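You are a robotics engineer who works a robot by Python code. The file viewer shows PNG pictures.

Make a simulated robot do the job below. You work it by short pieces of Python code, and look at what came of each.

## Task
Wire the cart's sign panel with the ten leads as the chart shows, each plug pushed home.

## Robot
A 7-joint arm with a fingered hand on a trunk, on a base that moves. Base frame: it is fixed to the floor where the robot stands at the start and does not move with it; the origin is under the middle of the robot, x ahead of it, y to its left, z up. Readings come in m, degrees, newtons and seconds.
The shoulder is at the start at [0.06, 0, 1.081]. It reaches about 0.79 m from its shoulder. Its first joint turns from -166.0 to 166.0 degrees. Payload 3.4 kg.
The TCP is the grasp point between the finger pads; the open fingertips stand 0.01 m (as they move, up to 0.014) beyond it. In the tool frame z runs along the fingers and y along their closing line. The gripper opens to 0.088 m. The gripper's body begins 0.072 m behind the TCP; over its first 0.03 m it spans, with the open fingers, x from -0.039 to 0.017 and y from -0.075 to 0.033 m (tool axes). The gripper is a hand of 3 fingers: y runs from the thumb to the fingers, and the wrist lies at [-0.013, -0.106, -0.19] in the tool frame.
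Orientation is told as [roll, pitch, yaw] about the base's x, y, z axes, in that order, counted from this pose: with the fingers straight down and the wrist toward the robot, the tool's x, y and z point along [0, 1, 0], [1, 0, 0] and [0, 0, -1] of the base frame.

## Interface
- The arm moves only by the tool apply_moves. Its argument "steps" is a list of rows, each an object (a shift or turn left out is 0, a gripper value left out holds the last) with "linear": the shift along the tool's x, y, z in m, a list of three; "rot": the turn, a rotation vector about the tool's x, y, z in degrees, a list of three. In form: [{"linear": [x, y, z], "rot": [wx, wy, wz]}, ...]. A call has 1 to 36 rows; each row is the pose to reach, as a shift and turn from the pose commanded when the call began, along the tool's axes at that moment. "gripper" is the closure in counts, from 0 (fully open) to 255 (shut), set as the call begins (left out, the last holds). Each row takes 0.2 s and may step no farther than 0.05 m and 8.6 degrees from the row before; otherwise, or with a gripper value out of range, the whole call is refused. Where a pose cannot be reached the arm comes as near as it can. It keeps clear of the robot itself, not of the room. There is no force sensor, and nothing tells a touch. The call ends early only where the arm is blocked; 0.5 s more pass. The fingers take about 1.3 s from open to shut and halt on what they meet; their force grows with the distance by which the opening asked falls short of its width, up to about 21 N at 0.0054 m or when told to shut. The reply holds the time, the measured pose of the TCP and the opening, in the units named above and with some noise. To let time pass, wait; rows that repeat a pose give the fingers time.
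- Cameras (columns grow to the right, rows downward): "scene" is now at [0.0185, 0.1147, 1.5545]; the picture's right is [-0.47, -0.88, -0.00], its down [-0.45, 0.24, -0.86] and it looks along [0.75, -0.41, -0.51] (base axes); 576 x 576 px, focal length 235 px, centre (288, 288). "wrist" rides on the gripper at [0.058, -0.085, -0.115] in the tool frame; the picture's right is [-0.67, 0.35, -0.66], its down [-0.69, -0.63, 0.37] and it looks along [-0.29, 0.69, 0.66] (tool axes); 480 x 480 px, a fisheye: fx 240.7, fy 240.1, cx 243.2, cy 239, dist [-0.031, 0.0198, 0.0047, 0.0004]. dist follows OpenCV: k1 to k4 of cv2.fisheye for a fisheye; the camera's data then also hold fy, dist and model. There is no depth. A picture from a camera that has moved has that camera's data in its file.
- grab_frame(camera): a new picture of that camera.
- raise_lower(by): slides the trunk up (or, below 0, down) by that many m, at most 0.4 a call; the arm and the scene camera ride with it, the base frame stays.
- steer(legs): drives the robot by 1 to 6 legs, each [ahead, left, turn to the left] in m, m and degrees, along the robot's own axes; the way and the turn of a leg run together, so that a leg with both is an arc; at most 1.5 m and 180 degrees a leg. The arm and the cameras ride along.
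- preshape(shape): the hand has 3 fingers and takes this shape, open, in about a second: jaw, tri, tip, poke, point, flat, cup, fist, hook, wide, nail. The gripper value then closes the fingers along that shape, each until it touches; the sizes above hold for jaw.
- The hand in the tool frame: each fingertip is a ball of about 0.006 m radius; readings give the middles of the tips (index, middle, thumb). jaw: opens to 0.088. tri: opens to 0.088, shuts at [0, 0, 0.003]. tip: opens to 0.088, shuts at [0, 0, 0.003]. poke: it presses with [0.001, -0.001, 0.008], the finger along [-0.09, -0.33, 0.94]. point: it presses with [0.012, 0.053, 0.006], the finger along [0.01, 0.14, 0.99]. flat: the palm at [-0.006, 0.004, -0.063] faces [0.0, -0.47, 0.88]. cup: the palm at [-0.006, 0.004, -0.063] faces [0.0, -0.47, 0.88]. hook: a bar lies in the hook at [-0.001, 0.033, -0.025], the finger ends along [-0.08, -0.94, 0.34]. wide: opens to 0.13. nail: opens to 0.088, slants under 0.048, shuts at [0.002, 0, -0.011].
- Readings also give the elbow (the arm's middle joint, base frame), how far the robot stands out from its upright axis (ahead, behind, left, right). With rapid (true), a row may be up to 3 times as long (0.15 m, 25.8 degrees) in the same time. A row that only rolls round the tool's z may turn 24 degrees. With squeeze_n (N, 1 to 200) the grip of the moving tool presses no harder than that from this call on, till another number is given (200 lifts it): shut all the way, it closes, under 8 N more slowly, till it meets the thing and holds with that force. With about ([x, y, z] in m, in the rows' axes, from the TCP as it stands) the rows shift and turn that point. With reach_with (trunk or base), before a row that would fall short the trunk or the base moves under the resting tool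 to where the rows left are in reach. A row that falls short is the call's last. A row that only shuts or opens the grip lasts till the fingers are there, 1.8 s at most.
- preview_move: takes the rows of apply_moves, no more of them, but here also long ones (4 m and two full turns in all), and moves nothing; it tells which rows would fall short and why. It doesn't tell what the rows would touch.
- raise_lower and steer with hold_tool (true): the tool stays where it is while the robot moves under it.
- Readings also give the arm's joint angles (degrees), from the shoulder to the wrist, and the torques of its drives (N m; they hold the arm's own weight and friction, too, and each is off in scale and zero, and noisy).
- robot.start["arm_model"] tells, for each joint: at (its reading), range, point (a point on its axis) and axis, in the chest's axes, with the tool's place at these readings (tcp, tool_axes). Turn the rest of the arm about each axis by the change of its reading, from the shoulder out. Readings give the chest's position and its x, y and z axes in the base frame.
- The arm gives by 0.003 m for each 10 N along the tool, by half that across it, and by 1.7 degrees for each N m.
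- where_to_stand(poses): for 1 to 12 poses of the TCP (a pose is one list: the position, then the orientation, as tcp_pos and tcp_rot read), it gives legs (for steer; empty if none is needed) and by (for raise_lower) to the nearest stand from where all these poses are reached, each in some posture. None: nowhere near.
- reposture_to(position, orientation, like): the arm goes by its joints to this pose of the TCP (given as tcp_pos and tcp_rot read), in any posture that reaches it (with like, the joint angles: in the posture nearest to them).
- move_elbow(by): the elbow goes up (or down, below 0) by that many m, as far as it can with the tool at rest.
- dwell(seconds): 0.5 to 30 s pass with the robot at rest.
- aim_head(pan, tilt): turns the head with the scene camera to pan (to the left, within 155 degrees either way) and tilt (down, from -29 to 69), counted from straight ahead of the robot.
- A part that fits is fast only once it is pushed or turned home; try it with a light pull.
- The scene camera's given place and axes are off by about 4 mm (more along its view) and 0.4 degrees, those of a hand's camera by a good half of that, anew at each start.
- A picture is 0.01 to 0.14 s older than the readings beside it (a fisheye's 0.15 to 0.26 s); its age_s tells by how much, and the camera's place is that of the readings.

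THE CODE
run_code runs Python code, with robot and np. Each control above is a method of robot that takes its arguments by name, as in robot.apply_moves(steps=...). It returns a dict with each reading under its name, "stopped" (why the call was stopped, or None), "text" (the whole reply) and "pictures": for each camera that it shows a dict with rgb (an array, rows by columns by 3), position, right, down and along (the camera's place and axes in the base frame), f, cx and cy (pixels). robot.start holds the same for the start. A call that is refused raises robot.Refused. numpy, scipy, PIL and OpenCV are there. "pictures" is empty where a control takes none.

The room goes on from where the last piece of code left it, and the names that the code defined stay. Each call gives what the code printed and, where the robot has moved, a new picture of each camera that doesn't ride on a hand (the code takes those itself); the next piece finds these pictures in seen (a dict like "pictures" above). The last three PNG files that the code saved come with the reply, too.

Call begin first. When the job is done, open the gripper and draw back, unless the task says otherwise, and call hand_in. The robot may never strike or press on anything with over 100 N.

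Request:
begin()

```text
The code runs in /workdir/runs/start0.
t: 0.0
tcp_pos: [0.0856, -0.3484, 1.2738]
tcp_rot: [0.0, -0.1, 0.0]
gripper_width: 0.0875
shape: jaw
fingertips: [[0.0056, 0.0491, 0.0025], [-0.0087, 0.0499, 0.0034], [0.0003, -0.05, 0.0005]]
joint angles: [128.7, 13.9, 35.6, 58.8, 30.9, 109.6, -83.1]
joint torques: [-0.21, -7.29, 0.89, -3.77, 0.4, -0.03, -0.03]
elbow: [0.0184, -0.0842, 1.3293]
trunk travel left (down, up): [-0.554, 0.036]
robot x, y, heading: [-0.0011, -0.0004, 0.0]
stands out: [0.245, 0.245, 0.241, 0.4]
chest position: [0.0003, 0.0004, 1.0814]
chest axes: [[1.0, 0.0, 0.001], [0.0, 1.0, 0.0], [-0.001, 0.0, 1.0]]
head pan, tilt: [-28.3, 31.0]
at 0 s; pictures: scene
```

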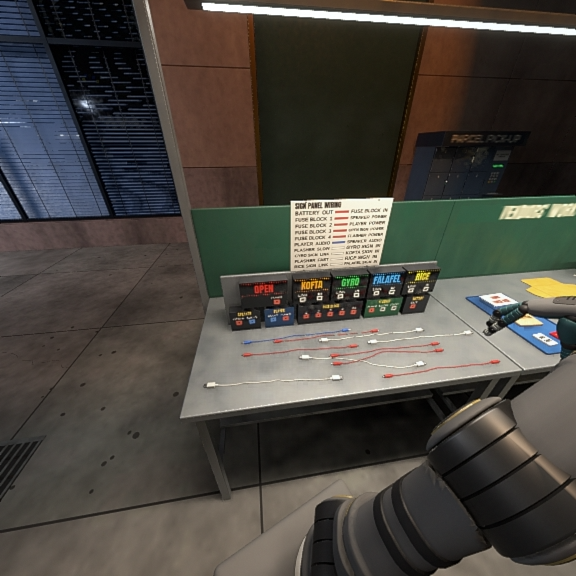

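```python
import pprint
from PIL import Image
s=robot.start
for k,v in s.items():
    if k=='pictures':
        for c,p in v.items():
            print(c,{kk:(vv if kk!='rgb' else vv.shape) for kk,vv in p.items()})
    else: print(k,':',v)
p=s['pictures']['scene']
Image.fromarray(p['rgb']).crop((190,180,520,420)).resize((1320,960),Image.LANCZOS).save('a.png')
w=robot.grab_frame(camera='wrist')
print(w.keys())
pw=w['pictures']['wrist']
print({kk:(vv if kk!='rgb' else vv.shape) for kk,vv in pw.items()})
Image.fromarray(pw['rgb']).resize((960,960),Image.LANCZOS).save('w.png')
import time
```

```text
stopped : None
text : t: 0.0
tcp_pos: [0.0856, -0.3484, 1.2738]
tcp_rot: [0.0, -0.1, 0.0]
gripper_width: 0.0875
shape: jaw
fingertips: [[0.0056, 0.0491, 0.0025], [-0.0087, 0.0499, 0.0034], [0.0003, -0.05, 0.0005]]
joint angles: [128.7, 13.9, 35.6, 58.8, 30.9, 109.6, -83.1]
joint torques: [-0.21, -7.29, 0.89, -3.77, 0.4, -0.03, -0.03]
elbow: [0.0184, -0.0842, 1.3293]
trunk travel left (down, up): [-0.554, 0.036]
robot x, y, heading: [-0.0011, -0.0004, 0.0]
stands out: [0.245, 0.245, 0.241, 0.4]
chest position: [0.0003, 0.0004, 1.0814]
chest axes: [[1.0, 0.0, 0.001], [0.0, 1.0, 0.0], [-0.001, 0.0, 1.0]]
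head pan, tilt: [-28.3, 31.0]
t : 0.0
tcp_pos : [0.0856, -0.3484, 1.2738]
tcp_rot : [0.0, -0.1, 0.0]
gripper_width : 0.0875
shape : jaw
fingertips : [[0.0056, 0.0491, 0.0025], [-0.0087, 0.0499, 0.0034], [0.0003, -0.05, 0.0005]]
joint angles : [128.7, 13.9, 35.6, 58.8, 30.9, 109.6, -83.1]
joint torques : [-0.21, -7.29, 0.89, -3.77, 0.4, -0.03, -0.03]
elbow : [0.0184, -0.0842, 1.3293]
trunk travel left (down, up) : [-0.554, 0.036]
robot x, y, heading : [-0.0011, -0.0004, 0.0]
stands out : [0.245, 0.245, 0.241, 0.4]
chest position : [0.0003, 0.0004, 1.0814]
chest axes : [[1.0, 0.0, 0.001], [0.0, 1.0, 0.0], [-0.001, 0.0, 1.0]]
head pan, tilt : [-28.3, 31.0]
scene {'position': array([0.0185, 0.1147, 1.5545]), 'right': array([-4.742e-01, -8.804e-01, -5.000e-04]), 'down': array([-0.453 ,  0.2445, -0.8573]), 'along': array([ 0.7549, -0.4063, -0.5148]), 'f': 234.6, 'cx': 288.0, 'cy': 288.0, 'age_s': 0.106, 'rgb': (576, 576, 3)}
wrist {'position': array([ 8.0000e-04, -2.9080e-01,  1.3891e+00]), 'right': array([ 0.3474, -0.6703,  0.6557]), 'down': array([-0.6284, -0.6855, -0.3677]), 'along': array([ 0.6959, -0.2844, -0.6594]), 'f': 240.7, 'cx': 243.2, 'cy': 239.0, 'fy': 240.1, 'dist': array([-0.031 ,  0.0198,  0.0047,  0.0004]), 'model': 'fisheye', 'age_s': 0.241, 'rgb': (480, 480, 3)}
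arm_model : {'at': [128.69, 13.85, 35.58, 58.79, 30.87, 109.61, -83.07], 'range': [[-164.0, 164.0], [-84.0, 118.0], [-147.0, 147.0], [2.0, 147.0], [-164.0, 164.0], [-115.0, 115.0], [-172.0, 172.0]], 'point': [[0.061, 0.0, -0.1532], [0.0611, 0.0, 0.0003], [0.0495, -0.0146, 0.0761], [0.0211, -0.0822, 0.2465], [0.0064, -0.1632, 0.3118], [-0.017, -0.3607, 0.3829], [0.025, -0.3607, 0.327]], 'axis': [[-0.001, 0.0, -1.0], [0.7806, -0.625, -0.0008], [-0.1486, -0.1869, 0.9711], [0.9881, -0.0675, 0.1383], [-0.1109, -0.9351, 0.3366], [0.7934, 0.1206, 0.5966], [0.601, -0.0001, -0.7992]], 'slides': [False, False, False, False, False, False, False], 'tcp': [0.0887, -0.3481, 0.193], 'tool_axes': [[0.0001, 1.0, -0.0001], [1.0, -0.0001, -0.001], [-0.001, -0.0001, -1.0]]}
dict_keys(['stopped', 'text', 'taken', 'pictures'])
{'position': array([ 8.0000e-04, -2.9080e-01,  1.3891e+00]), 'right': array([ 0.3474, -0.6703,  0.6557]), 'down': array([-0.6284, -0.6855, -0.3677]), 'along': array([ 0.6959, -0.2844, -0.6594]), 'f': 240.7, 'cx': 243.2, 'cy': 239.0, 'fy': 240.1, 'dist': array([-0.031 ,  0.0198,  0.0047,  0.0004]), 'model': 'fisheye', 'age_s': 0.241, 'rgb': (480, 480, 3)}
at 0 s; pictures: a.png, w.png
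```

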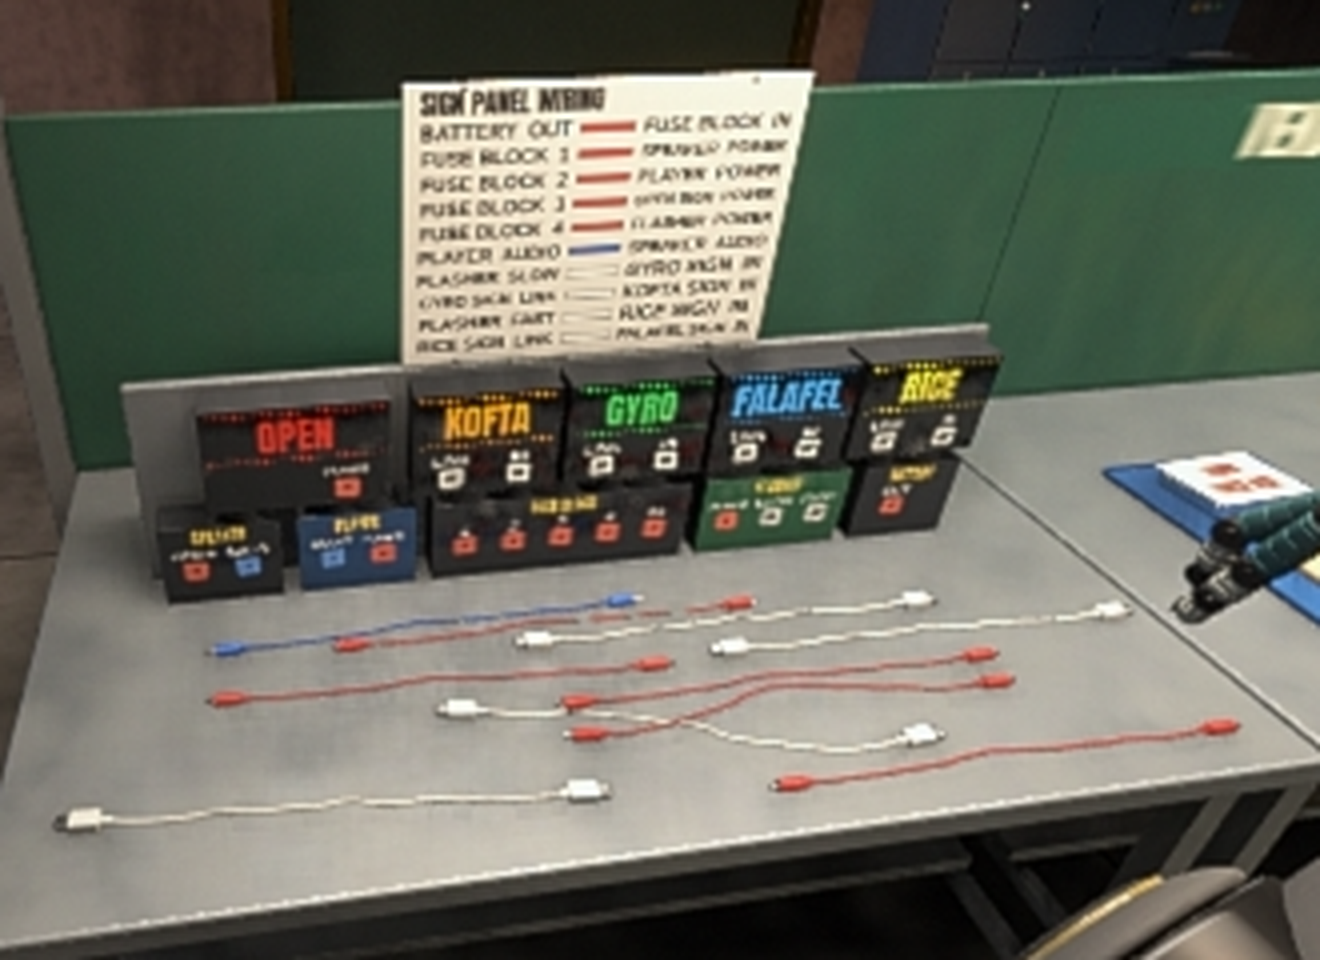

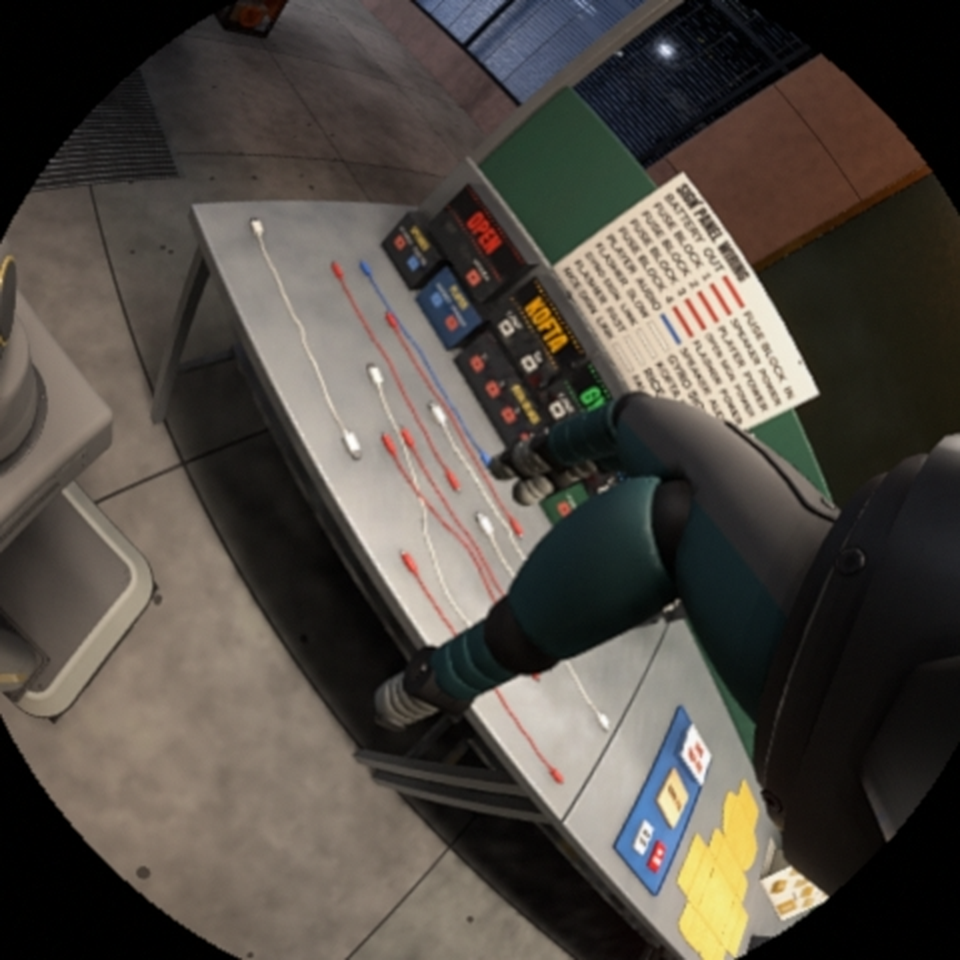

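```python
lib = r'''
import numpy as np, cv2, time, pickle
from PIL import Image, ImageDraw
from scipy.spatial.transform import Rotation as Rot
from scipy.optimize import least_squares
np.set_printoptions(precision=4,suppress=True,linewidth=150)
def camR(p):
    M=np.array([p['right'],p['down'],p['along']]).T
    U,_,Vt=np.linalg.svd(M); return U@Vt
def proj(p,X):
    X=np.asarray(X,float); sh=X.shape[:-1]; X=X.reshape(-1,3)
    c=(X-p['position'])@camR(p)
    if p.get('model')=='fisheye':
        r=np.hypot(c[:,0],c[:,1]); th=np.arctan2(r,c[:,2]); k=p['dist']
        td=th*(1+k[0]*th**2+k[1]*th**4+k[2]*th**6+k[3]*th**8)
        s=td/np.maximum(r,1e-12)
        uv=np.stack([p['f']*c[:,0]*s+p['cx'],p['fy']*c[:,1]*s+p['cy']],-1)
    else:
        z=np.where(c[:,2]>1e-6,c[:,2],1e-6)
        uv=np.stack([p['f']*c[:,0]/z+p['cx'],p['f']*c[:,1]/z+p['cy']],-1)
    return uv.reshape(sh+(2,))
def ray(p,uv):
    u,v=uv
    if p.get('model')=='fisheye':
        a=(u-p['cx'])/p['f']; b=(v-p['cy'])/p['fy']; td=np.hypot(a,b); k=p['dist']; th=td
        for _ in range(20):
            f=th*(1+k[0]*th**2+k[1]*th**4+k[2]*th**6+k[3]*th**8)-td
            d=1+3*k[0]*th**2+5*k[1]*th**4+7*k[2]*th**6+9*k[3]*th**8
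            th-=f/d
        s=np.sin(th)/max(td,1e-12); c=np.array([a*s,b*s,np.cos(th)])
    else:
        c=np.array([(u-p['cx'])/p['f'],(v-p['cy'])/p['f'],1.]); c/=np.linalg.norm(c)
    return camR(p)@c
def tri(obs):
    A=np.zeros((3,3)); b=np.zeros(3)
    for p,uv in obs:
        d=ray(p,uv); M=np.eye(3)-np.outer(d,d); A+=M; b+=M@p['position']
    X=np.linalg.solve(A,b)
    return X,[float(np.linalg.norm(proj(p,X)-np.array(uv))) for p,uv in obs]
def onplane(p,uv,P0,n=(0,0,1)):
    d=ray(p,uv); n=np.array(n,float); P0=np.array([0,0,P0]) if np.isscalar(P0) else np.array(P0)
    return p['position']+d*((P0-p['position'])@n)/(d@n)
def ortho(p,O,ex,ey,w,h,res):
    """plane picture centred at O; ex right, ey down; w,h in m; res m/px"""
    W=int(round(w/res));H=int(round(h/res))
    a=(np.arange(W)-W/2+.5)*res; b=(np.arange(H)-H/2+.5)*res
    X=np.array(O)[None,None]+a[None,:,None]*np.array(ex)[None,None]+b[:,None,None]*np.array(ey)[None,None]
    uv=proj(p,X).astype(np.float32)
    return cv2.remap(p['rgb'],uv[...,0],uv[...,1],cv2.INTER_CUBIC)
def save(im,n):
    Image.fromarray(np.ascontiguousarray(im)).save(n)
def crop(p,box,k):
    im=Image.fromarray(p['rgb']).crop(box); return np.array(im.resize((im.width*k,im.height*k),Image.BICUBIC))
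'''
open('lib1.py','w').write(lib); exec(lib)
ps=s['pictures']['scene']
pairs={'whiteL':((190+85/4,180+820/4),(257/2,228/2)),'whiteR':((190+588/4,180+791/4),(351/2,441/2)),
'redL':((190+790/4,180+783/4),(409/2,563/2)),'redR':((190+1220/4,180+727/4),(557/2,774/2)),
'corner':((180.5,417),(192/2,204/2)),'openpow':((190+348/4,180+488/4),(474/2,277/2)),'spk':((190+196/4,180+571/4),(401/2,242/2)),'fb1':((190+465/4,180+545/4),(478/2,364/2)),
'chartTL':((190+403/4,180+84/4),(682/2,173/2)),'chartTR':((190+815/4,180+72/4),(819/2,394/2))}
for k,(a,b) in pairs.items():
    print(k,tri([(ps,a),(pw,b)]))
```

```text
whiteL (array([0.6401, 0.0995, 0.8094]), [0.4723840965896738, 0.43696782378309124])
whiteR (array([ 0.4363, -0.3139,  0.8305]), [0.88692804164903, 1.0268660201894095])
redL (array([ 0.3601, -0.495 ,  0.8158]), [0.5154679580982857, 0.60188301551969])
redR (array([ 0.1949, -0.8755,  0.8553]), [1.141112122098134, 1.2066828923007624])
corner (array([0.5678, 0.2145, 0.8061]), [0.1411998167581916, 0.1124089076600615])
openpow (array([ 0.8117, -0.2561,  0.9577]), [0.3167607223543075, 0.38083413347898])
spk (array([ 0.8779, -0.0891,  0.8559]), [0.4078895560817418, 0.4481624271853417])
fb1 (array([ 0.766 , -0.3871,  0.8593]), [0.18826993534504274, 0.23239189969541652])
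chartTL (array([ 0.8414, -0.3394,  1.3753]), [0.7595354645361144, 0.81089581376309])
chartTR (array([ 0.6875, -0.7229,  1.3778]), [0.8255778019589338, 0.8432565340188616])
at 0 s; pictures: none, as the robot has not moved
```

```python
r=robot.steer(legs=[[0,0,-21.5],[0.10,-0.2,0]])
print(r['text'])
r=robot.aim_head(pan=0,tilt=40)
print(r['text'])
p1=robot.grab_frame(camera='scene')['pictures']['scene']
save(crop(p1,(88,100,488,400),3),'a.png')
```

```text
t: 3.2
tcp_pos: [-0.0303, -0.5803, 1.2731]
tcp_rot: [0.0, -0.2, -21.7]
gripper_width: 0.0875
shape: jaw
fingertips: [[0.0056, 0.0491, 0.0025], [-0.0087, 0.0499, 0.0034], [0.0003, -0.05, 0.0005]]
joint angles: [128.8, 13.7, 35.6, 59.0, 31.0, 109.6, -83.2]
joint torques: [-0.14, -7.0, 0.67, -3.84, 0.4, 0.0, 0.05]
elbow: [0.0071, -0.3089, 1.3286]
trunk travel left (down, up): [-0.554, 0.036]
robot x, y, heading: [0.0165, -0.2233, -21.6]
stands out: [0.258, 0.27, 0.264, 0.4]
chest position: [0.0169, -0.2246, 1.0801]
chest axes: [[0.9292, -0.3695, 0.001], [0.3695, 0.9292, 0.0002], [-0.001, 0.0002, 1.0]]
head pan, tilt: [-28.3, 31.0]
t: 4.5
tcp_pos: [-0.0303, -0.5799, 1.2732]
tcp_rot: [0.0, -0.2, -21.7]
gripper_width: 0.0875
shape: jaw
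fingertips: [[0.0056, 0.0491, 0.0025], [-0.0087, 0.0499, 0.0034], [0.0003, -0.05, 0.0005]]
joint angles: [128.8, 13.7, 35.6, 59.1, 31.0, 109.6, -83.2]
joint torques: [0.08, -7.2, 0.63, -3.95, 0.39, -0.02, 0.01]
elbow: [0.005, -0.3086, 1.3287]
trunk travel left (down, up): [-0.554, 0.036]
robot x, y, heading: [0.0164, -0.2231, -21.6]
stands out: [0.258, 0.27, 0.264, 0.4]
chest position: [0.0168, -0.2242, 1.0801]
chest axes: [[0.9292, -0.3696, 0.001], [0.3696, 0.9292, 0.0], [-0.001, 0.0004, 1.0]]
head pan, tilt: [0.0, 39.9]
at 4 s; pictures: scene, a.png
```

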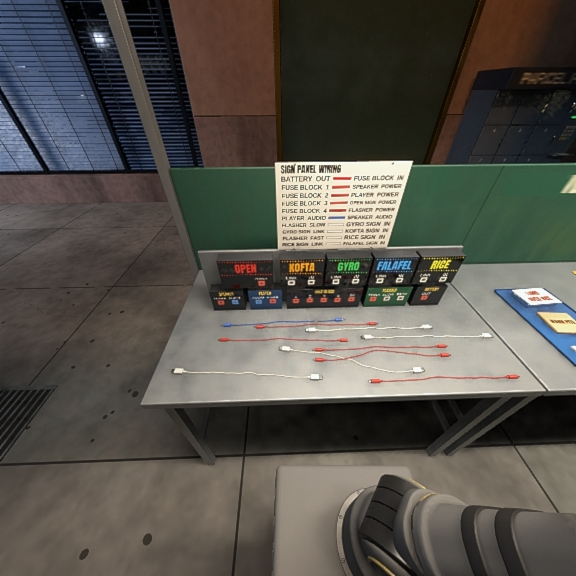

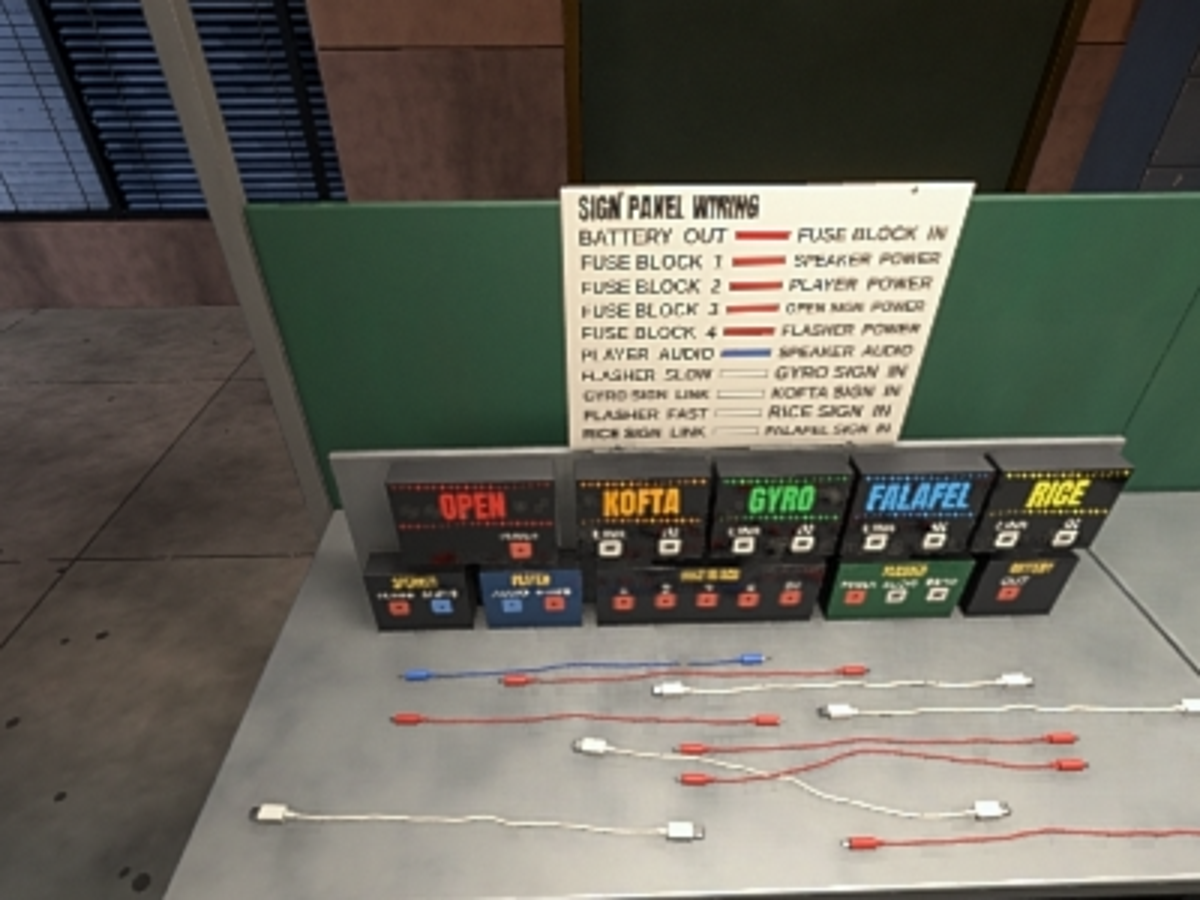

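```python
lib2 = r'''
YAW=-21.5
RW=Rot.from_euler('z',YAW,degrees=True).as_matrix()   # work -> base
R0=np.array([[0,1,0],[1,0,0],[0,0,-1.]]).T
def W(p):
    q=dict(p)
    for k in ('position','right','down','along'): q[k]=RW.T@np.array(p[k],float)
    return q
ST={}
def upd(r):
    if 'tcp_pos' in r:
        ST['r']=r
        ST['p']=RW.T@np.array(r['tcp_pos']); ST['R']=RW.T@Rot.from_euler('xyz',r['tcp_rot'],degrees=True).as_matrix()@R0
    if r.get('stopped'): print('STOPPED:',r['stopped'])
    return r
def tobase(p,R):
    return (RW@np.array(p)).tolist(), Rot.from_matrix(RW@R@R0.T).as_euler('xyz',degrees=True).tolist()
def grab(c='wrist'):
    p=W(robot.grab_frame(camera=c)['pictures'][c]); p['tp']=ST['p'].copy(); p['tR']=ST['R'].copy(); return p
def Rz(a): return Rot.from_euler('z',a,degrees=True).as_matrix()
def Ry(a): return Rot.from_euler('y',a,degrees=True).as_matrix()
def Rx(a): return Rot.from_euler('x',a,degrees=True).as_matrix()
def mkrows(p0,Ra,way,step=0.04,astep=7.0):
    rows=[]; pc=np.array(p0,float); Rc=Ra
    for (p1,R1) in way:
        p1=np.array(p1,float)
        if R1 is None: R1=Rc
        rv=Rot.from_matrix(R1@Rc.T).as_rotvec()
        n=max(1,int(np.ceil(np.linalg.norm(p1-pc)/step-1e-6)),int(np.ceil(np.degrees(np.linalg.norm(rv))/astep-1e-6)))
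        for i in range(1,n+1):
            t=i/n; p=pc+(p1-pc)*t; R=Rot.from_rotvec(rv*t).as_matrix()@Rc
            rows.append((p,R))
        pc,Rc=p1,R1
    return rows
def rel(p0,Ra,rows):
    return [{'linear':(Ra.T@(p-p0)).tolist(),'rot':np.degrees(Rot.from_matrix(Ra.T@R).as_rotvec()).tolist()} for p,R in rows]
def sync():
    ST['cp']=ST['p'].copy(); ST['cR']=ST['R'].copy()
def stat():
    r=ST['r']
    print('t',r['t'],'p',ST['p'],'err mm',(ST['p']-ST['cp'])*1000,'aerr',np.degrees(Rot.from_matrix(ST['R']@ST['cR'].T).as_rotvec()).round(1),'w',r['gripper_width'],'q',r['joint angles'])
def path(way,step=0.04,astep=7.0,quiet=False,**kw):
    rows=mkrows(ST['cp'],ST['cR'],way,step,astep)
    ok=True
    while rows:
        ch,rows=rows[:36],rows[36:]
        r=upd(robot.apply_moves(steps=rel(ST['cp'],ST['cR'],ch),**kw))
        ST['cp'],ST['cR']=ch[-1][0].copy(),ch[-1][1].copy()
        if r.get('stopped') or np.linalg.norm(ST['p']-ST['cp'])>0.012:
            print('PATH SHORT',r['text']); sync(); ok=False; break
    if not quiet: stat()
    return ok
def go(p,R=None,**kw): return path([(p,R)],**kw)
def dgo(d,**kw): return path([(ST['cp']+np.array(d),None)],**kw)
def prev(way,step=0.1,astep=20):
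    rows=mkrows(ST['cp'],ST['cR'],way,step,astep)
    r=robot.preview_move(steps=rel(ST['cp'],ST['cR'],rows)); return r['text']
def grip(g,n=1,**kw):
    r=upd(robot.apply_moves(steps=[{'linear':[0,0,0]}]*n,gripper=int(g),**kw)); return r
'''
open('lib2.py','w').write(lib2); exec(lib2)
L=[]
for i in range(6):
    r=upd(robot.dwell(seconds=0.5)); L.append(np.r_[r['tcp_pos'],r['tcp_rot'],r['robot x, y, heading']])
print(np.array(L)); sync(); print(ST['p'],ST['R'])
P1=W(p1); PS=W(ps); PW=W(pw)
im=ortho(P1,(0.68,-0.2,0.815),(0,-1,0),(-1,0,0),1.4,0.6,0.001); 
im2=ortho(PS,(0.68,-0.2,0.815),(0,-1,0),(-1,0,0),1.4,0.6,0.001); 
save(np.vstack([im,im2]),'a.png')
```

```text
[[ -0.0303  -0.5799   1.2732   0.      -0.2    -21.7      0.0164  -0.2231 -21.6   ]
 [ -0.0303  -0.5799   1.2732   0.      -0.2    -21.7      0.0164  -0.2232 -21.6   ]
 [ -0.0303  -0.5799   1.2732   0.      -0.2    -21.7      0.0164  -0.2231 -21.6   ]
 [ -0.0303  -0.5799   1.2732   0.      -0.2    -21.7      0.0164  -0.2231 -21.6   ]
 [ -0.0303  -0.5799   1.2732   0.      -0.2    -21.7      0.0164  -0.2231 -21.6   ]
 [ -0.0303  -0.5799   1.2732   0.      -0.2    -21.7      0.0164  -0.2231 -21.6   ]]
[ 0.1843 -0.5507  1.2732] [[ 0.0035  1.      0.0035]
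 [ 1.     -0.0035 -0.    ]
 [ 0.      0.0035 -1.    ]]
at 8 s; pictures: scene, a.png
```

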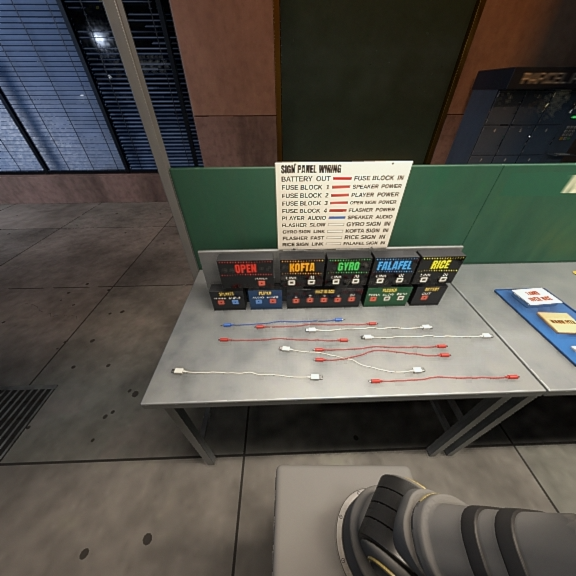

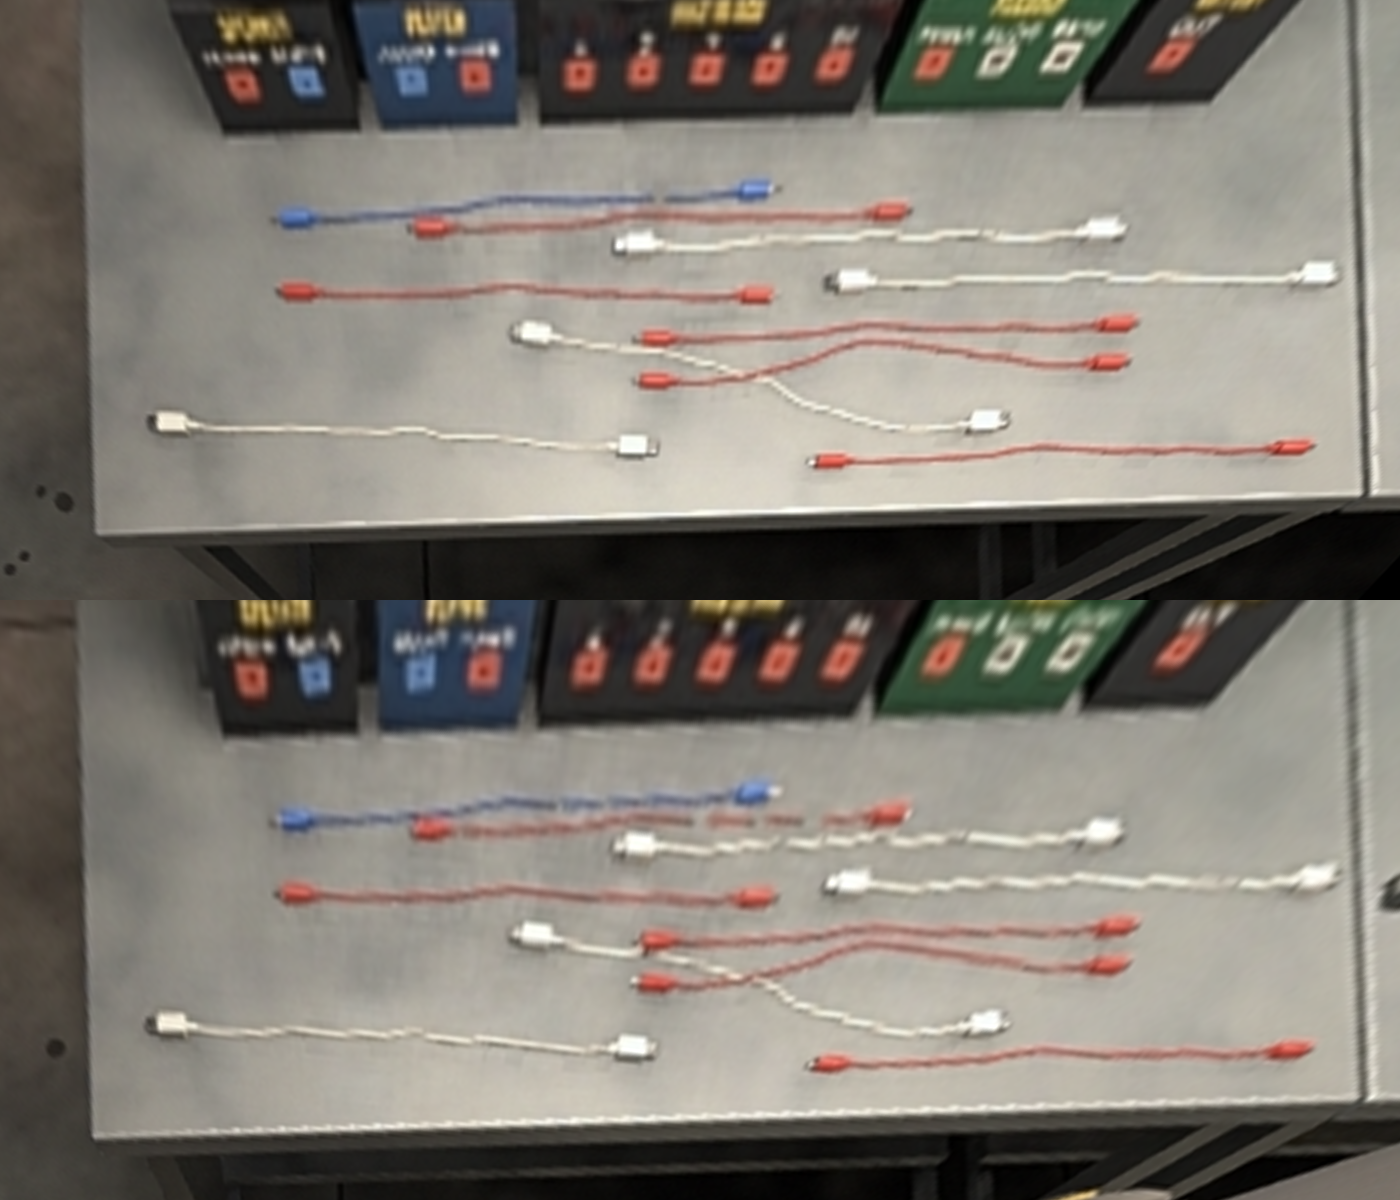

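```python
YAW=-19.8; RW=Rot.from_euler('z',YAW,degrees=True).as_matrix(); upd(r); sync()
lib3=r'''
AM=robot.start['arm_model']
QA=np.array(AM['at']); QP=np.array(AM['point']); QX=np.array(AM['axis']); QX/=np.linalg.norm(QX,axis=1)[:,None]
QR=np.array(AM['range']); T0=np.array(AM['tcp']); TR0=np.array(AM['tool_axes']).T
U_,_,V_=np.linalg.svd(TR0); TR0=U_@V_
def fk(q,pts=False):
    R=np.eye(3); t=np.zeros(3); P=[]; A=[]
    for i in range(7):
        P.append(R@QP[i]+t); A.append(R@QX[i])
        Ri=Rot.from_rotvec(QX[i]*np.radians(q[i]-QA[i])).as_matrix()
        t=t+R@(QP[i]-Ri@QP[i]); R=R@Ri
    if pts: return R@T0+t,R@TR0,np.array(P),np.array(A)
    return R@T0+t,R@TR0
def chest():
    r=ST['r']; C=np.array(r['chest axes']).T; U,_,V=np.linalg.svd(C)
    return RW.T@np.array(r['chest position']),RW.T@U@V
def ik(p,R,q0,ch=None,it=150,mid=0.0):
    c,C=ch if ch is not None else chest()
    pt=C.T@(np.array(p)-c); Rt=C.T@R; q=np.array(q0,float)
    for k in range(it):
        pp,RR,P,A=fk(q,True)
        e=np.r_[pt-pp,0.3*Rot.from_matrix(Rt@RR.T).as_rotvec()]
        J=np.vstack([np.cross(A,pp-P).T,0.3*A.T])
        Ji=J.T@np.linalg.inv(J@J.T+1e-4*np.eye(6))
        dq=Ji@e
        if mid>0 and k<it-20:
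            x=(q-QR.mean(1))/((QR[:,1]-QR[:,0])/2)
            dq+=(np.eye(7)-Ji@J)@(-mid*x**3)
        m=np.abs(dq).max()
        if m>0.2: dq*=0.2/m
        q=np.clip(q+np.degrees(dq),QR[:,0],QR[:,1])
        if np.linalg.norm(e)<1e-5 and mid==0: break
    pp,RR,P,A=fk(q,True)
    e=np.r_[pt-pp,0.3*Rot.from_matrix(Rt@RR.T).as_rotvec()]
    return q,np.linalg.norm(e),(C@P.T).T+c
def margin(q): return np.minimum(q-QR[:,0],QR[:,1]-q).min()
def Rg(az,tilt,cfg):
    """plug tip points to azimuth az (0=+u, 90=+v); fingers tilted toward the tip; cfg A: tool x toward tip, B: away"""
    t=np.radians(tilt); d=np.array([1.,0,0]); up=np.array([0,0,1.])
    z=np.sin(t)*d-np.cos(t)*up; x=np.cos(t)*d+np.sin(t)*up
    if cfg=='B': x=-x
    return Rz(az)@np.array([x,np.cross(z,x),z]).T
'''
open('lib3.py','w').write(lib3); exec(lib3)
c,C=chest(); pp,RR=fk(r['joint angles']); print(C@pp+c,ST['p'],c)
print(fk(np.zeros(7),True))
rng=np.random.default_rng(0)
for name,p,R in [('nom',(0.62,-0.2,0.83),R0),('insA',(0.83,-0.2,0.86),Rg(0,35,'A')),('insB',(0.83,-0.2,0.86),Rg(0,35,'B')),('gA',(0.62,-0.2,0.82),Rg(90,35,'A')),('gB',(0.62,-0.2,0.82),Rg(-90,35,'B'))]:
    print(name); S=[]
    for i in range(14):
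        q,e,P=ik(p,R,rng.uniform(QR[:,0],QR[:,1])*0.8,mid=0.2)
        if e<1e-3 and not any(np.abs(q-s_).max()<20 for s_ in S):
            S.append(q); print('  ',q.round(0),round(margin(q)),'elbow',P[3].round(2),'wrist',P[5].round(2))
```

```text
[ 0.1692 -0.5554  1.2727] [ 0.1679 -0.5559  1.2732] [ 0.0918 -0.2052  1.0801]
(array([0.0917, 0.0126, 0.7865]), array([[ 0.0001, -0.798 ,  0.6026],
       [ 1.    ,  0.    , -0.0001],
       [ 0.    ,  0.6026,  0.798 ]]), array([[ 0.061 ,  0.    , -0.1532],
       [ 0.0612, -0.    ,  0.0003],
       [ 0.0613, -0.    ,  0.0784],
       [ 0.0957,  0.    ,  0.2607],
       [ 0.0616,  0.    ,  0.36  ],
       [ 0.0618,  0.    ,  0.5712],
       [ 0.0619,  0.    ,  0.6412]]), array([[-0.001 ,  0.    , -1.    ],
       [-0.0001,  1.    , -0.    ],
       [ 0.001 ,  0.0001,  1.    ],
       [ 0.    ,  1.    ,  0.    ],
       [ 0.0011,  0.0001,  1.    ],
       [ 0.    ,  1.    , -0.    ],
       [ 0.001 ,  0.    ,  1.    ]]))
nom
   [  46.   53.   53.  115. -118.   30.   89.] 32 elbow [ 0.32 -0.35  1.22] wrist [ 0.51 -0.21  1.02]
   [ -3.  35.  -2. 115. -11.  -8.  11.] 32 elbow [ 0.33 -0.2   1.27] wrist [ 0.51 -0.21  1.02]
   [-17.  37. -17. 115. -43. -11.  50.] 32 elbow [ 0.33 -0.17  1.27] wrist [ 0.51 -0.21  1.02]
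   [-48.  52. -53. 115. 118.  30. -91.] 32 elbow [ 0.33 -0.07  1.22] wrist [ 0.51 -0.21  1.02]
insA
   [ -5.  89.  44.  22.  83. -67. -42.] 20 elbow [ 0.41 -0.17  1.06] wrist [ 0.71 -0.09  1.01]
   [-19.  87. -31.  22. -19.  57. 131.] 20 elbow [ 0.41 -0.15  1.06] wrist [ 0.71 -0.09  1.01]
   [ -25.   99.  -99.   22. -123.  -60.  -62.] 19 elbow [ 0.4  -0.14  1.04] wrist [ 0.71 -0.09  1.01]
insB
gA
   [-117.  -70. -124.  108.  -28.    5.   -4.] 14 elbow [ 0.28 -0.42  1.15] wrist [ 0.51 -0.32  0.97]
   [ 32.  49.  19. 108.  93.  28. -99.] 39 elbow [ 0.34 -0.32  1.23] wrist [ 0.51 -0.32  0.97]
   [148. -69. 125. 108. 127.  75. -78.] 15 elbow [ 0.38 -0.1   1.15] wrist [ 0.51 -0.32  0.97]
   [-119.  -67. -127.  108.    5.    5.  -35.] 17 elbow [ 0.29 -0.42  1.16] wrist [ 0.51 -0.32  0.97]
   [  9.  47.  -7. 108. -77. -43.  85.] 39 elbow [ 0.36 -0.25  1.23] wrist [ 0.51 -0.32  0.97]
   [146. -71. 123. 108. -52. -76. 103.] 13 elbow [ 0.38 -0.1   1.15] wrist [ 0.51 -0.32  0.97]
   [-109.  -84. -113.  108.   99.  -17. -142.] 0 elbow [ 0.26 -0.45  1.1 ] wrist [ 0.51 -0.32  0.97]
   [ 63.  69.  55. 108. 159.  -5. 170.] 2 elbow [ 0.29 -0.42  1.15] wrist [ 0.51 -0.32  0.97]
   [ 58.  64.  49. 108.  46.   7. -72.] 39 elbow [ 0.3  -0.41  1.18] wrist [ 0.51 -0.32  0.97]
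gB
   [-63.  63. -52. 109. -29.   5.  54.] 38 elbow [ 0.29 -0.01  1.18] wrist [ 0.51 -0.1   0.98]
   [-26.  44.  -9. 109. -96.  33.  96.] 38 elbow [ 0.34 -0.13  1.24] wrist [ 0.51 -0.1   0.98]
   [113. -68. 123. 109.  37.   6.  -7.] 16 elbow [0.28 0.01 1.16] wrist [ 0.51 -0.1   0.98]
   [-13.  44.   6. 109.  78. -41. -86.] 38 elbow [ 0.35 -0.17  1.24] wrist [ 0.51 -0.1   0.98]
   [ -66.   66.  -56.  109. -160.   -5. -171.] 1 elbow [0.28 0.   1.17] wrist [ 0.51 -0.1   0.98]
   [-61.  60. -48. 109. -54.   8.  77.] 38 elbow [ 0.3  -0.02  1.19] wrist [ 0.51 -0.1   0.98]
at 8 s; pictures: none, as the robot has not moved
```

```python
def repost(p,R,q0,mid=0.2):
    q,e,P=ik(p,R,q0,mid=mid)
    print('aim q',q.round(0),e)
    a,b=tobase(p,R)
    r=upd(robot.reposture_to(position=a,orientation=b,like=q.tolist()))
    ST['cp']=np.array(p,float); ST['cR']=R.copy(); stat(); return r
r=repost((0.52,-0.25,1.0),R0,[20,35,20,115,-60,-10,60])
print(r['text'])
w=grab(); save(crop(w,(0,0,480,480),2),'w.png')
```

```text
aim q [103.  45. 108. 134. -72.  40.  45.] 9.92982341019743e-17
t 10.9 p [ 0.5197 -0.25    0.9995] err mm [-0.279  -0.0325 -0.5   ] aerr [-0.  -0.2 -0.1] w 0.0878 q [103.9, 43.1, 108.1, 134.3, -70.8, 38.3, 44.2]
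t: 10.9
tcp_pos: [0.4043, -0.4113, 0.9995]
tcp_rot: [0.0, -0.2, -19.9]
gripper_width: 0.0878
shape: jaw
fingertips: [[0.0056, 0.0491, 0.0025], [-0.0087, 0.0499, 0.0034], [0.0003, -0.05, 0.0005]]
joint angles: [103.9, 43.1, 108.1, 134.3, -70.8, 38.3, 44.2]
joint torques: [-0.43, -3.12, 3.51, -3.72, -0.16, -0.39, -0.03]
elbow: [0.0007, -0.4041, 1.2802]
trunk travel left (down, up): [-0.554, 0.036]
robot x, y, heading: [0.0164, -0.2231, -21.6]
stands out: [0.492, 0.27, 0.264, 0.27]
chest position: [0.0178, -0.2234, 1.0793]
chest axes: [[0.9292, -0.3696, 0.0006], [0.3696, 0.9292, -0.0002], [-0.0004, 0.0004, 1.0]]
head pan, tilt: [0.0, 39.9]
at 11 s; pictures: scene, w.png
```

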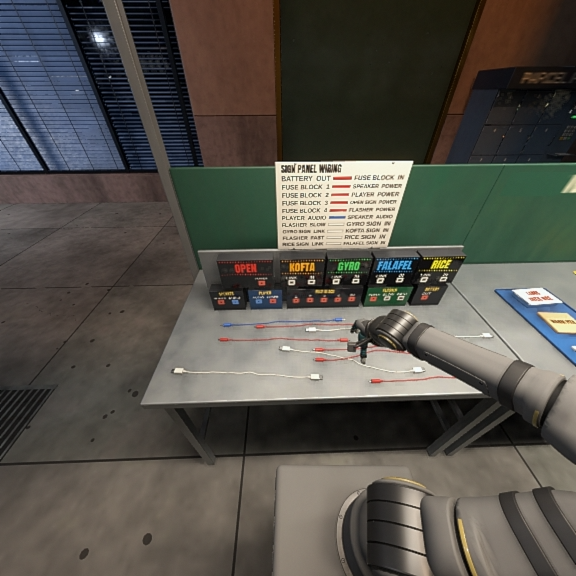

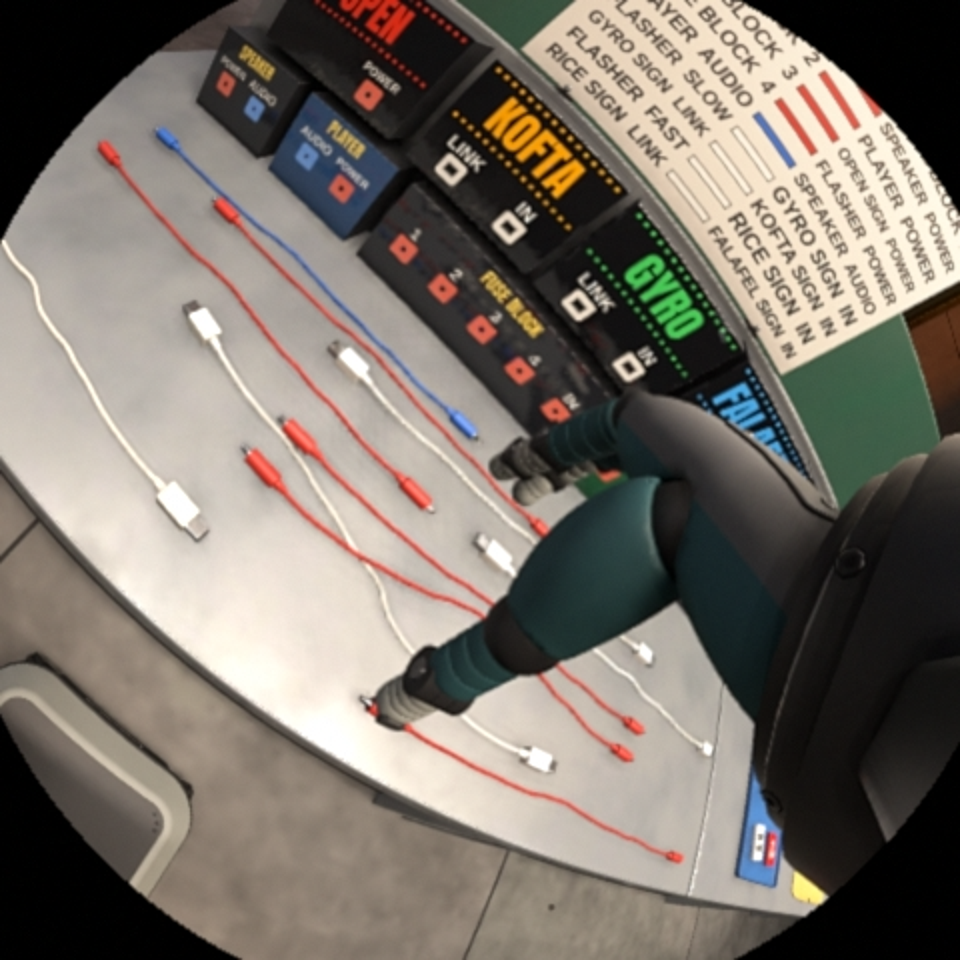

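```python
VIEWS=[w]
go((0.53,-0.19,0.87)); robot.dwell(seconds=0.5)
w=grab(); VIEWS.append(w); save(crop(w,(0,0,480,480),2),'w.png')
go((0.62,-0.23,0.87)); robot.dwell(seconds=0.5)
w=grab(); VIEWS.append(w); save(crop(w,(0,0,480,480),2),'w2.png')
a=ortho(VIEWS[1],(0.57,-0.17,0.815),(0,-1,0),(-1,0,0),0.25,0.18,0.00025)
b=ortho(VIEWS[2],(0.57,-0.17,0.815),(0,-1,0),(-1,0,0),0.25,0.18,0.00025)
save(np.vstack([a,b]),'a.png')
```

```text
t 12.4 p [ 0.5299 -0.1904  0.8696] err mm [-0.0922 -0.3537 -0.4   ] aerr [-0.  -0.1 -0.1] w 0.0878 q [65.3, 41.7, 70.2, 138.3, -120.0, 33.3, 97.1]
t 14.0 p [ 0.6203 -0.2313  0.8696] err mm [ 0.3053 -1.2504 -0.4   ] aerr [ 0.1  0.1 -0.1] w 0.0878 q [54.1, 47.3, 58.1, 115.8, -103.7, 26.3, 74.2]
at 15 s; pictures: scene, w.png, w2.png, a.png
```

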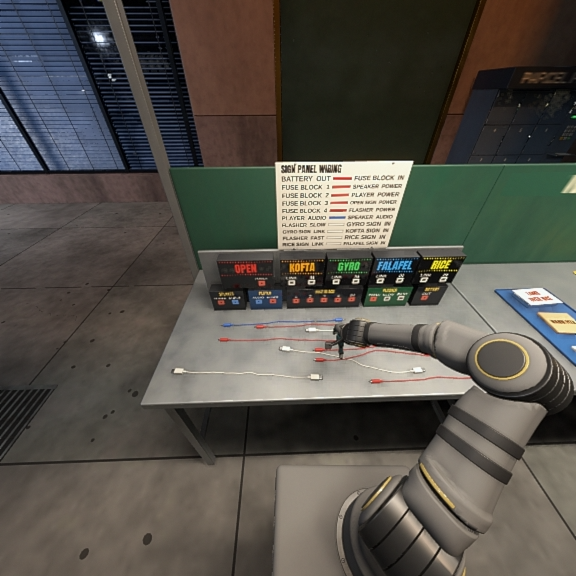

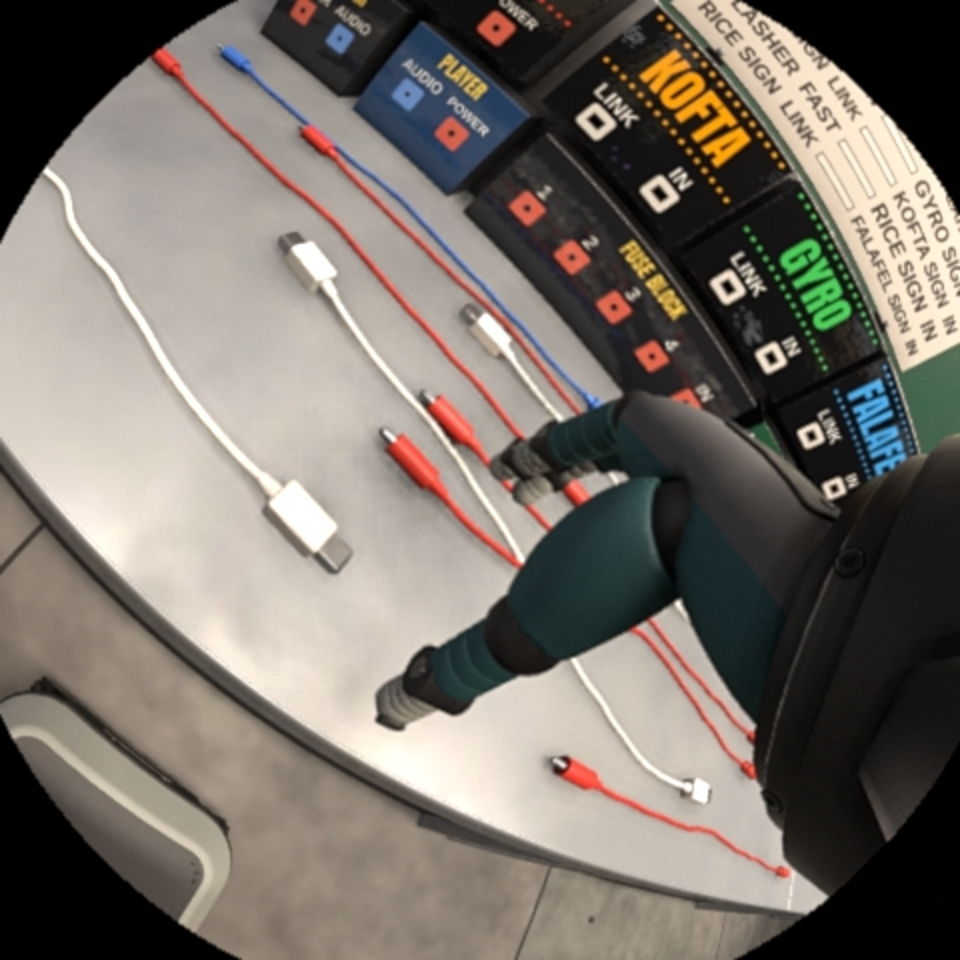

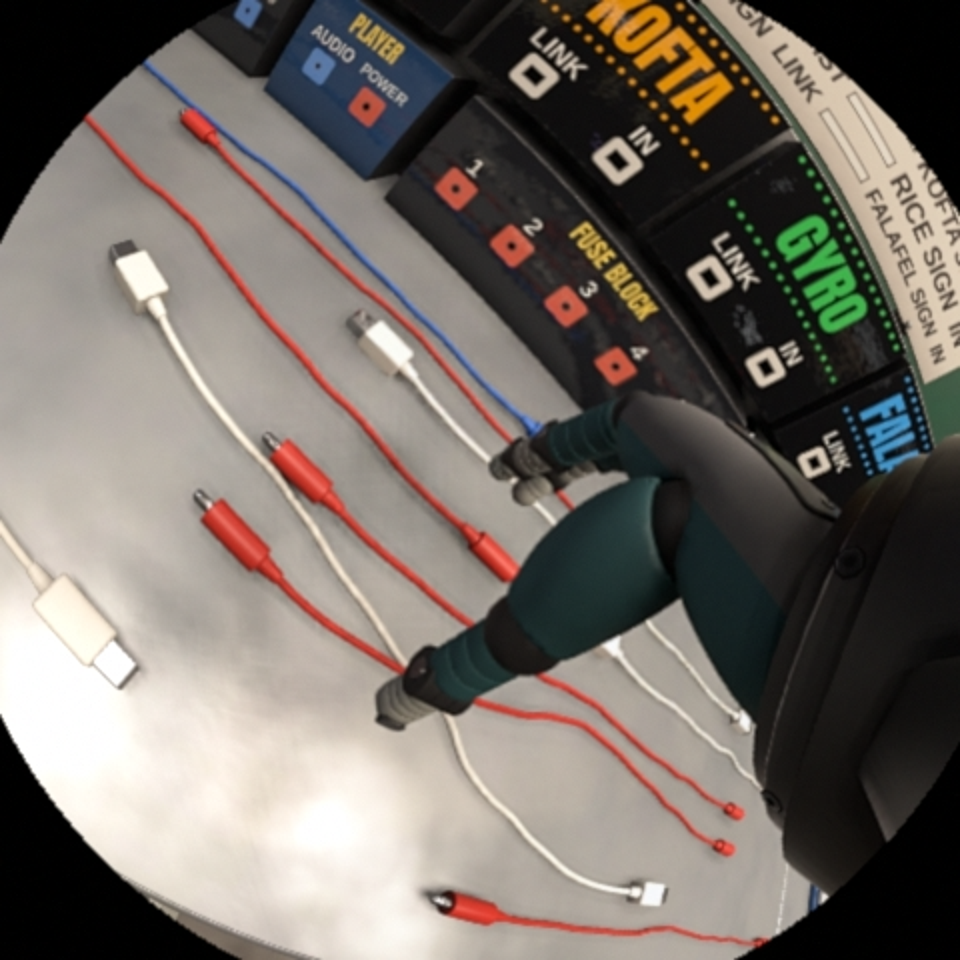

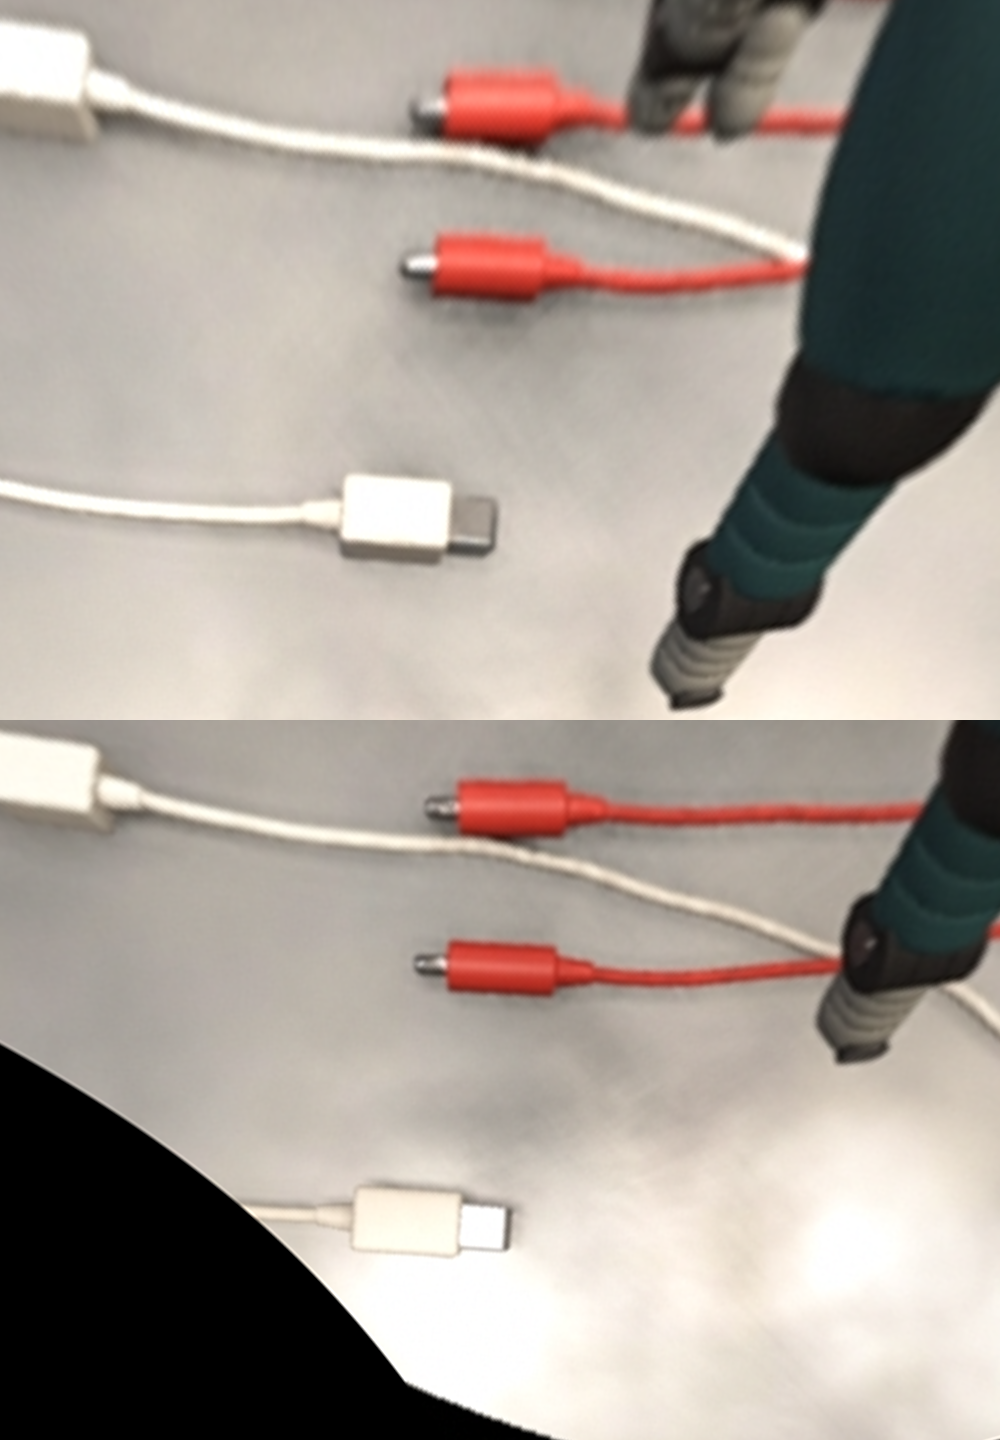

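```python
lib4=r'''
def basepos():
    x,y,h=ST['r']['robot x, y, heading']; return np.r_[(RW.T@np.array([x,y,0]))[:2],h-YAW]
def base_to(u,v,hold=False,turn=True):
    b=basepos(); d=Rz(b[2]).T@np.array([u-b[0],v-b[1],0])
    legs=[[float(d[0]),float(d[1]),0]]
    if turn and abs(b[2])>0.8: legs.append([0,0,float(-b[2])])
    r=upd(robot.steer(legs=legs,hold_tool=hold) if hold else robot.steer(legs=legs)); sync(); print('base',basepos()); return r
def look(c='wrist',dw=0.5):
    upd(robot.dwell(seconds=dw)); return grab(c)
'''
open('lib4.py','w').write(lib4); exec(lib4)
go((0.6,-0.23,0.95))
base_to(0.2,-0.2)
RB=Rg(0,20,'B')
print(prev([((0.72,-0.2,0.93),RB)]))
go((0.72,-0.2,0.93),RB)
w=look(); VIEWS.append(w); save(crop(w,(0,0,480,480),2),'w.png'); print(ST['r']['text'])
```

```text
t 15.9 p [ 0.6002 -0.2299  0.9488] err mm [ 0.1552  0.104  -1.2   ] aerr [ 0.   0.  -0.1] w 0.0878 q [67.9, 35.6, 73.8, 119.7, -77.3, 27.6, 54.1]
base [ 0.204  -0.1986  0.4   ]
every row is in reach
fingertips at the last pose, as now bent (base frame): [[0.623, -0.385, 0.926], [0.636, -0.388, 0.93], [0.593, -0.479, 0.929]]
t 20.8 p [ 0.7202 -0.2015  0.9286] err mm [ 0.2495 -1.539  -1.4   ] aerr [ 0.2 -0.  -0.1] w 0.0878 q [70.2, 86.3, 92.1, 100.5, -59.2, 58.5, -73.7]
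t: 21.3
tcp_pos: [0.6098, -0.4335, 0.9287]
tcp_rot: [-20.0, -0.2, 70.1]
gripper_width: 0.0878
shape: jaw
fingertips: [[0.0056, 0.0491, 0.0025], [-0.0087, 0.0499, 0.0034], [0.0003, -0.05, 0.0005]]
joint angles: [70.1, 86.2, 92.1, 100.5, -59.2, 58.5, -73.6]
joint torques: [-0.03, -10.05, 6.43, -0.25, 0.33, -0.36, 0.04]
elbow: [0.2105, -0.5382, 1.1026]
trunk travel left (down, up): [-0.554, 0.036]
robot x, y, heading: [0.1246, -0.256, -19.4]
stands out: [0.536, 0.27, 0.266, 0.297]
chest position: [0.1226, -0.2582, 1.083]
chest axes: [[0.9401, -0.3409, 0.0002], [0.3409, 0.9401, -0.0001], [-0.0002, 0.0001, 1.0]]
head pan, tilt: [0.0, 39.9]
at 21 s; pictures: scene, w.png
```

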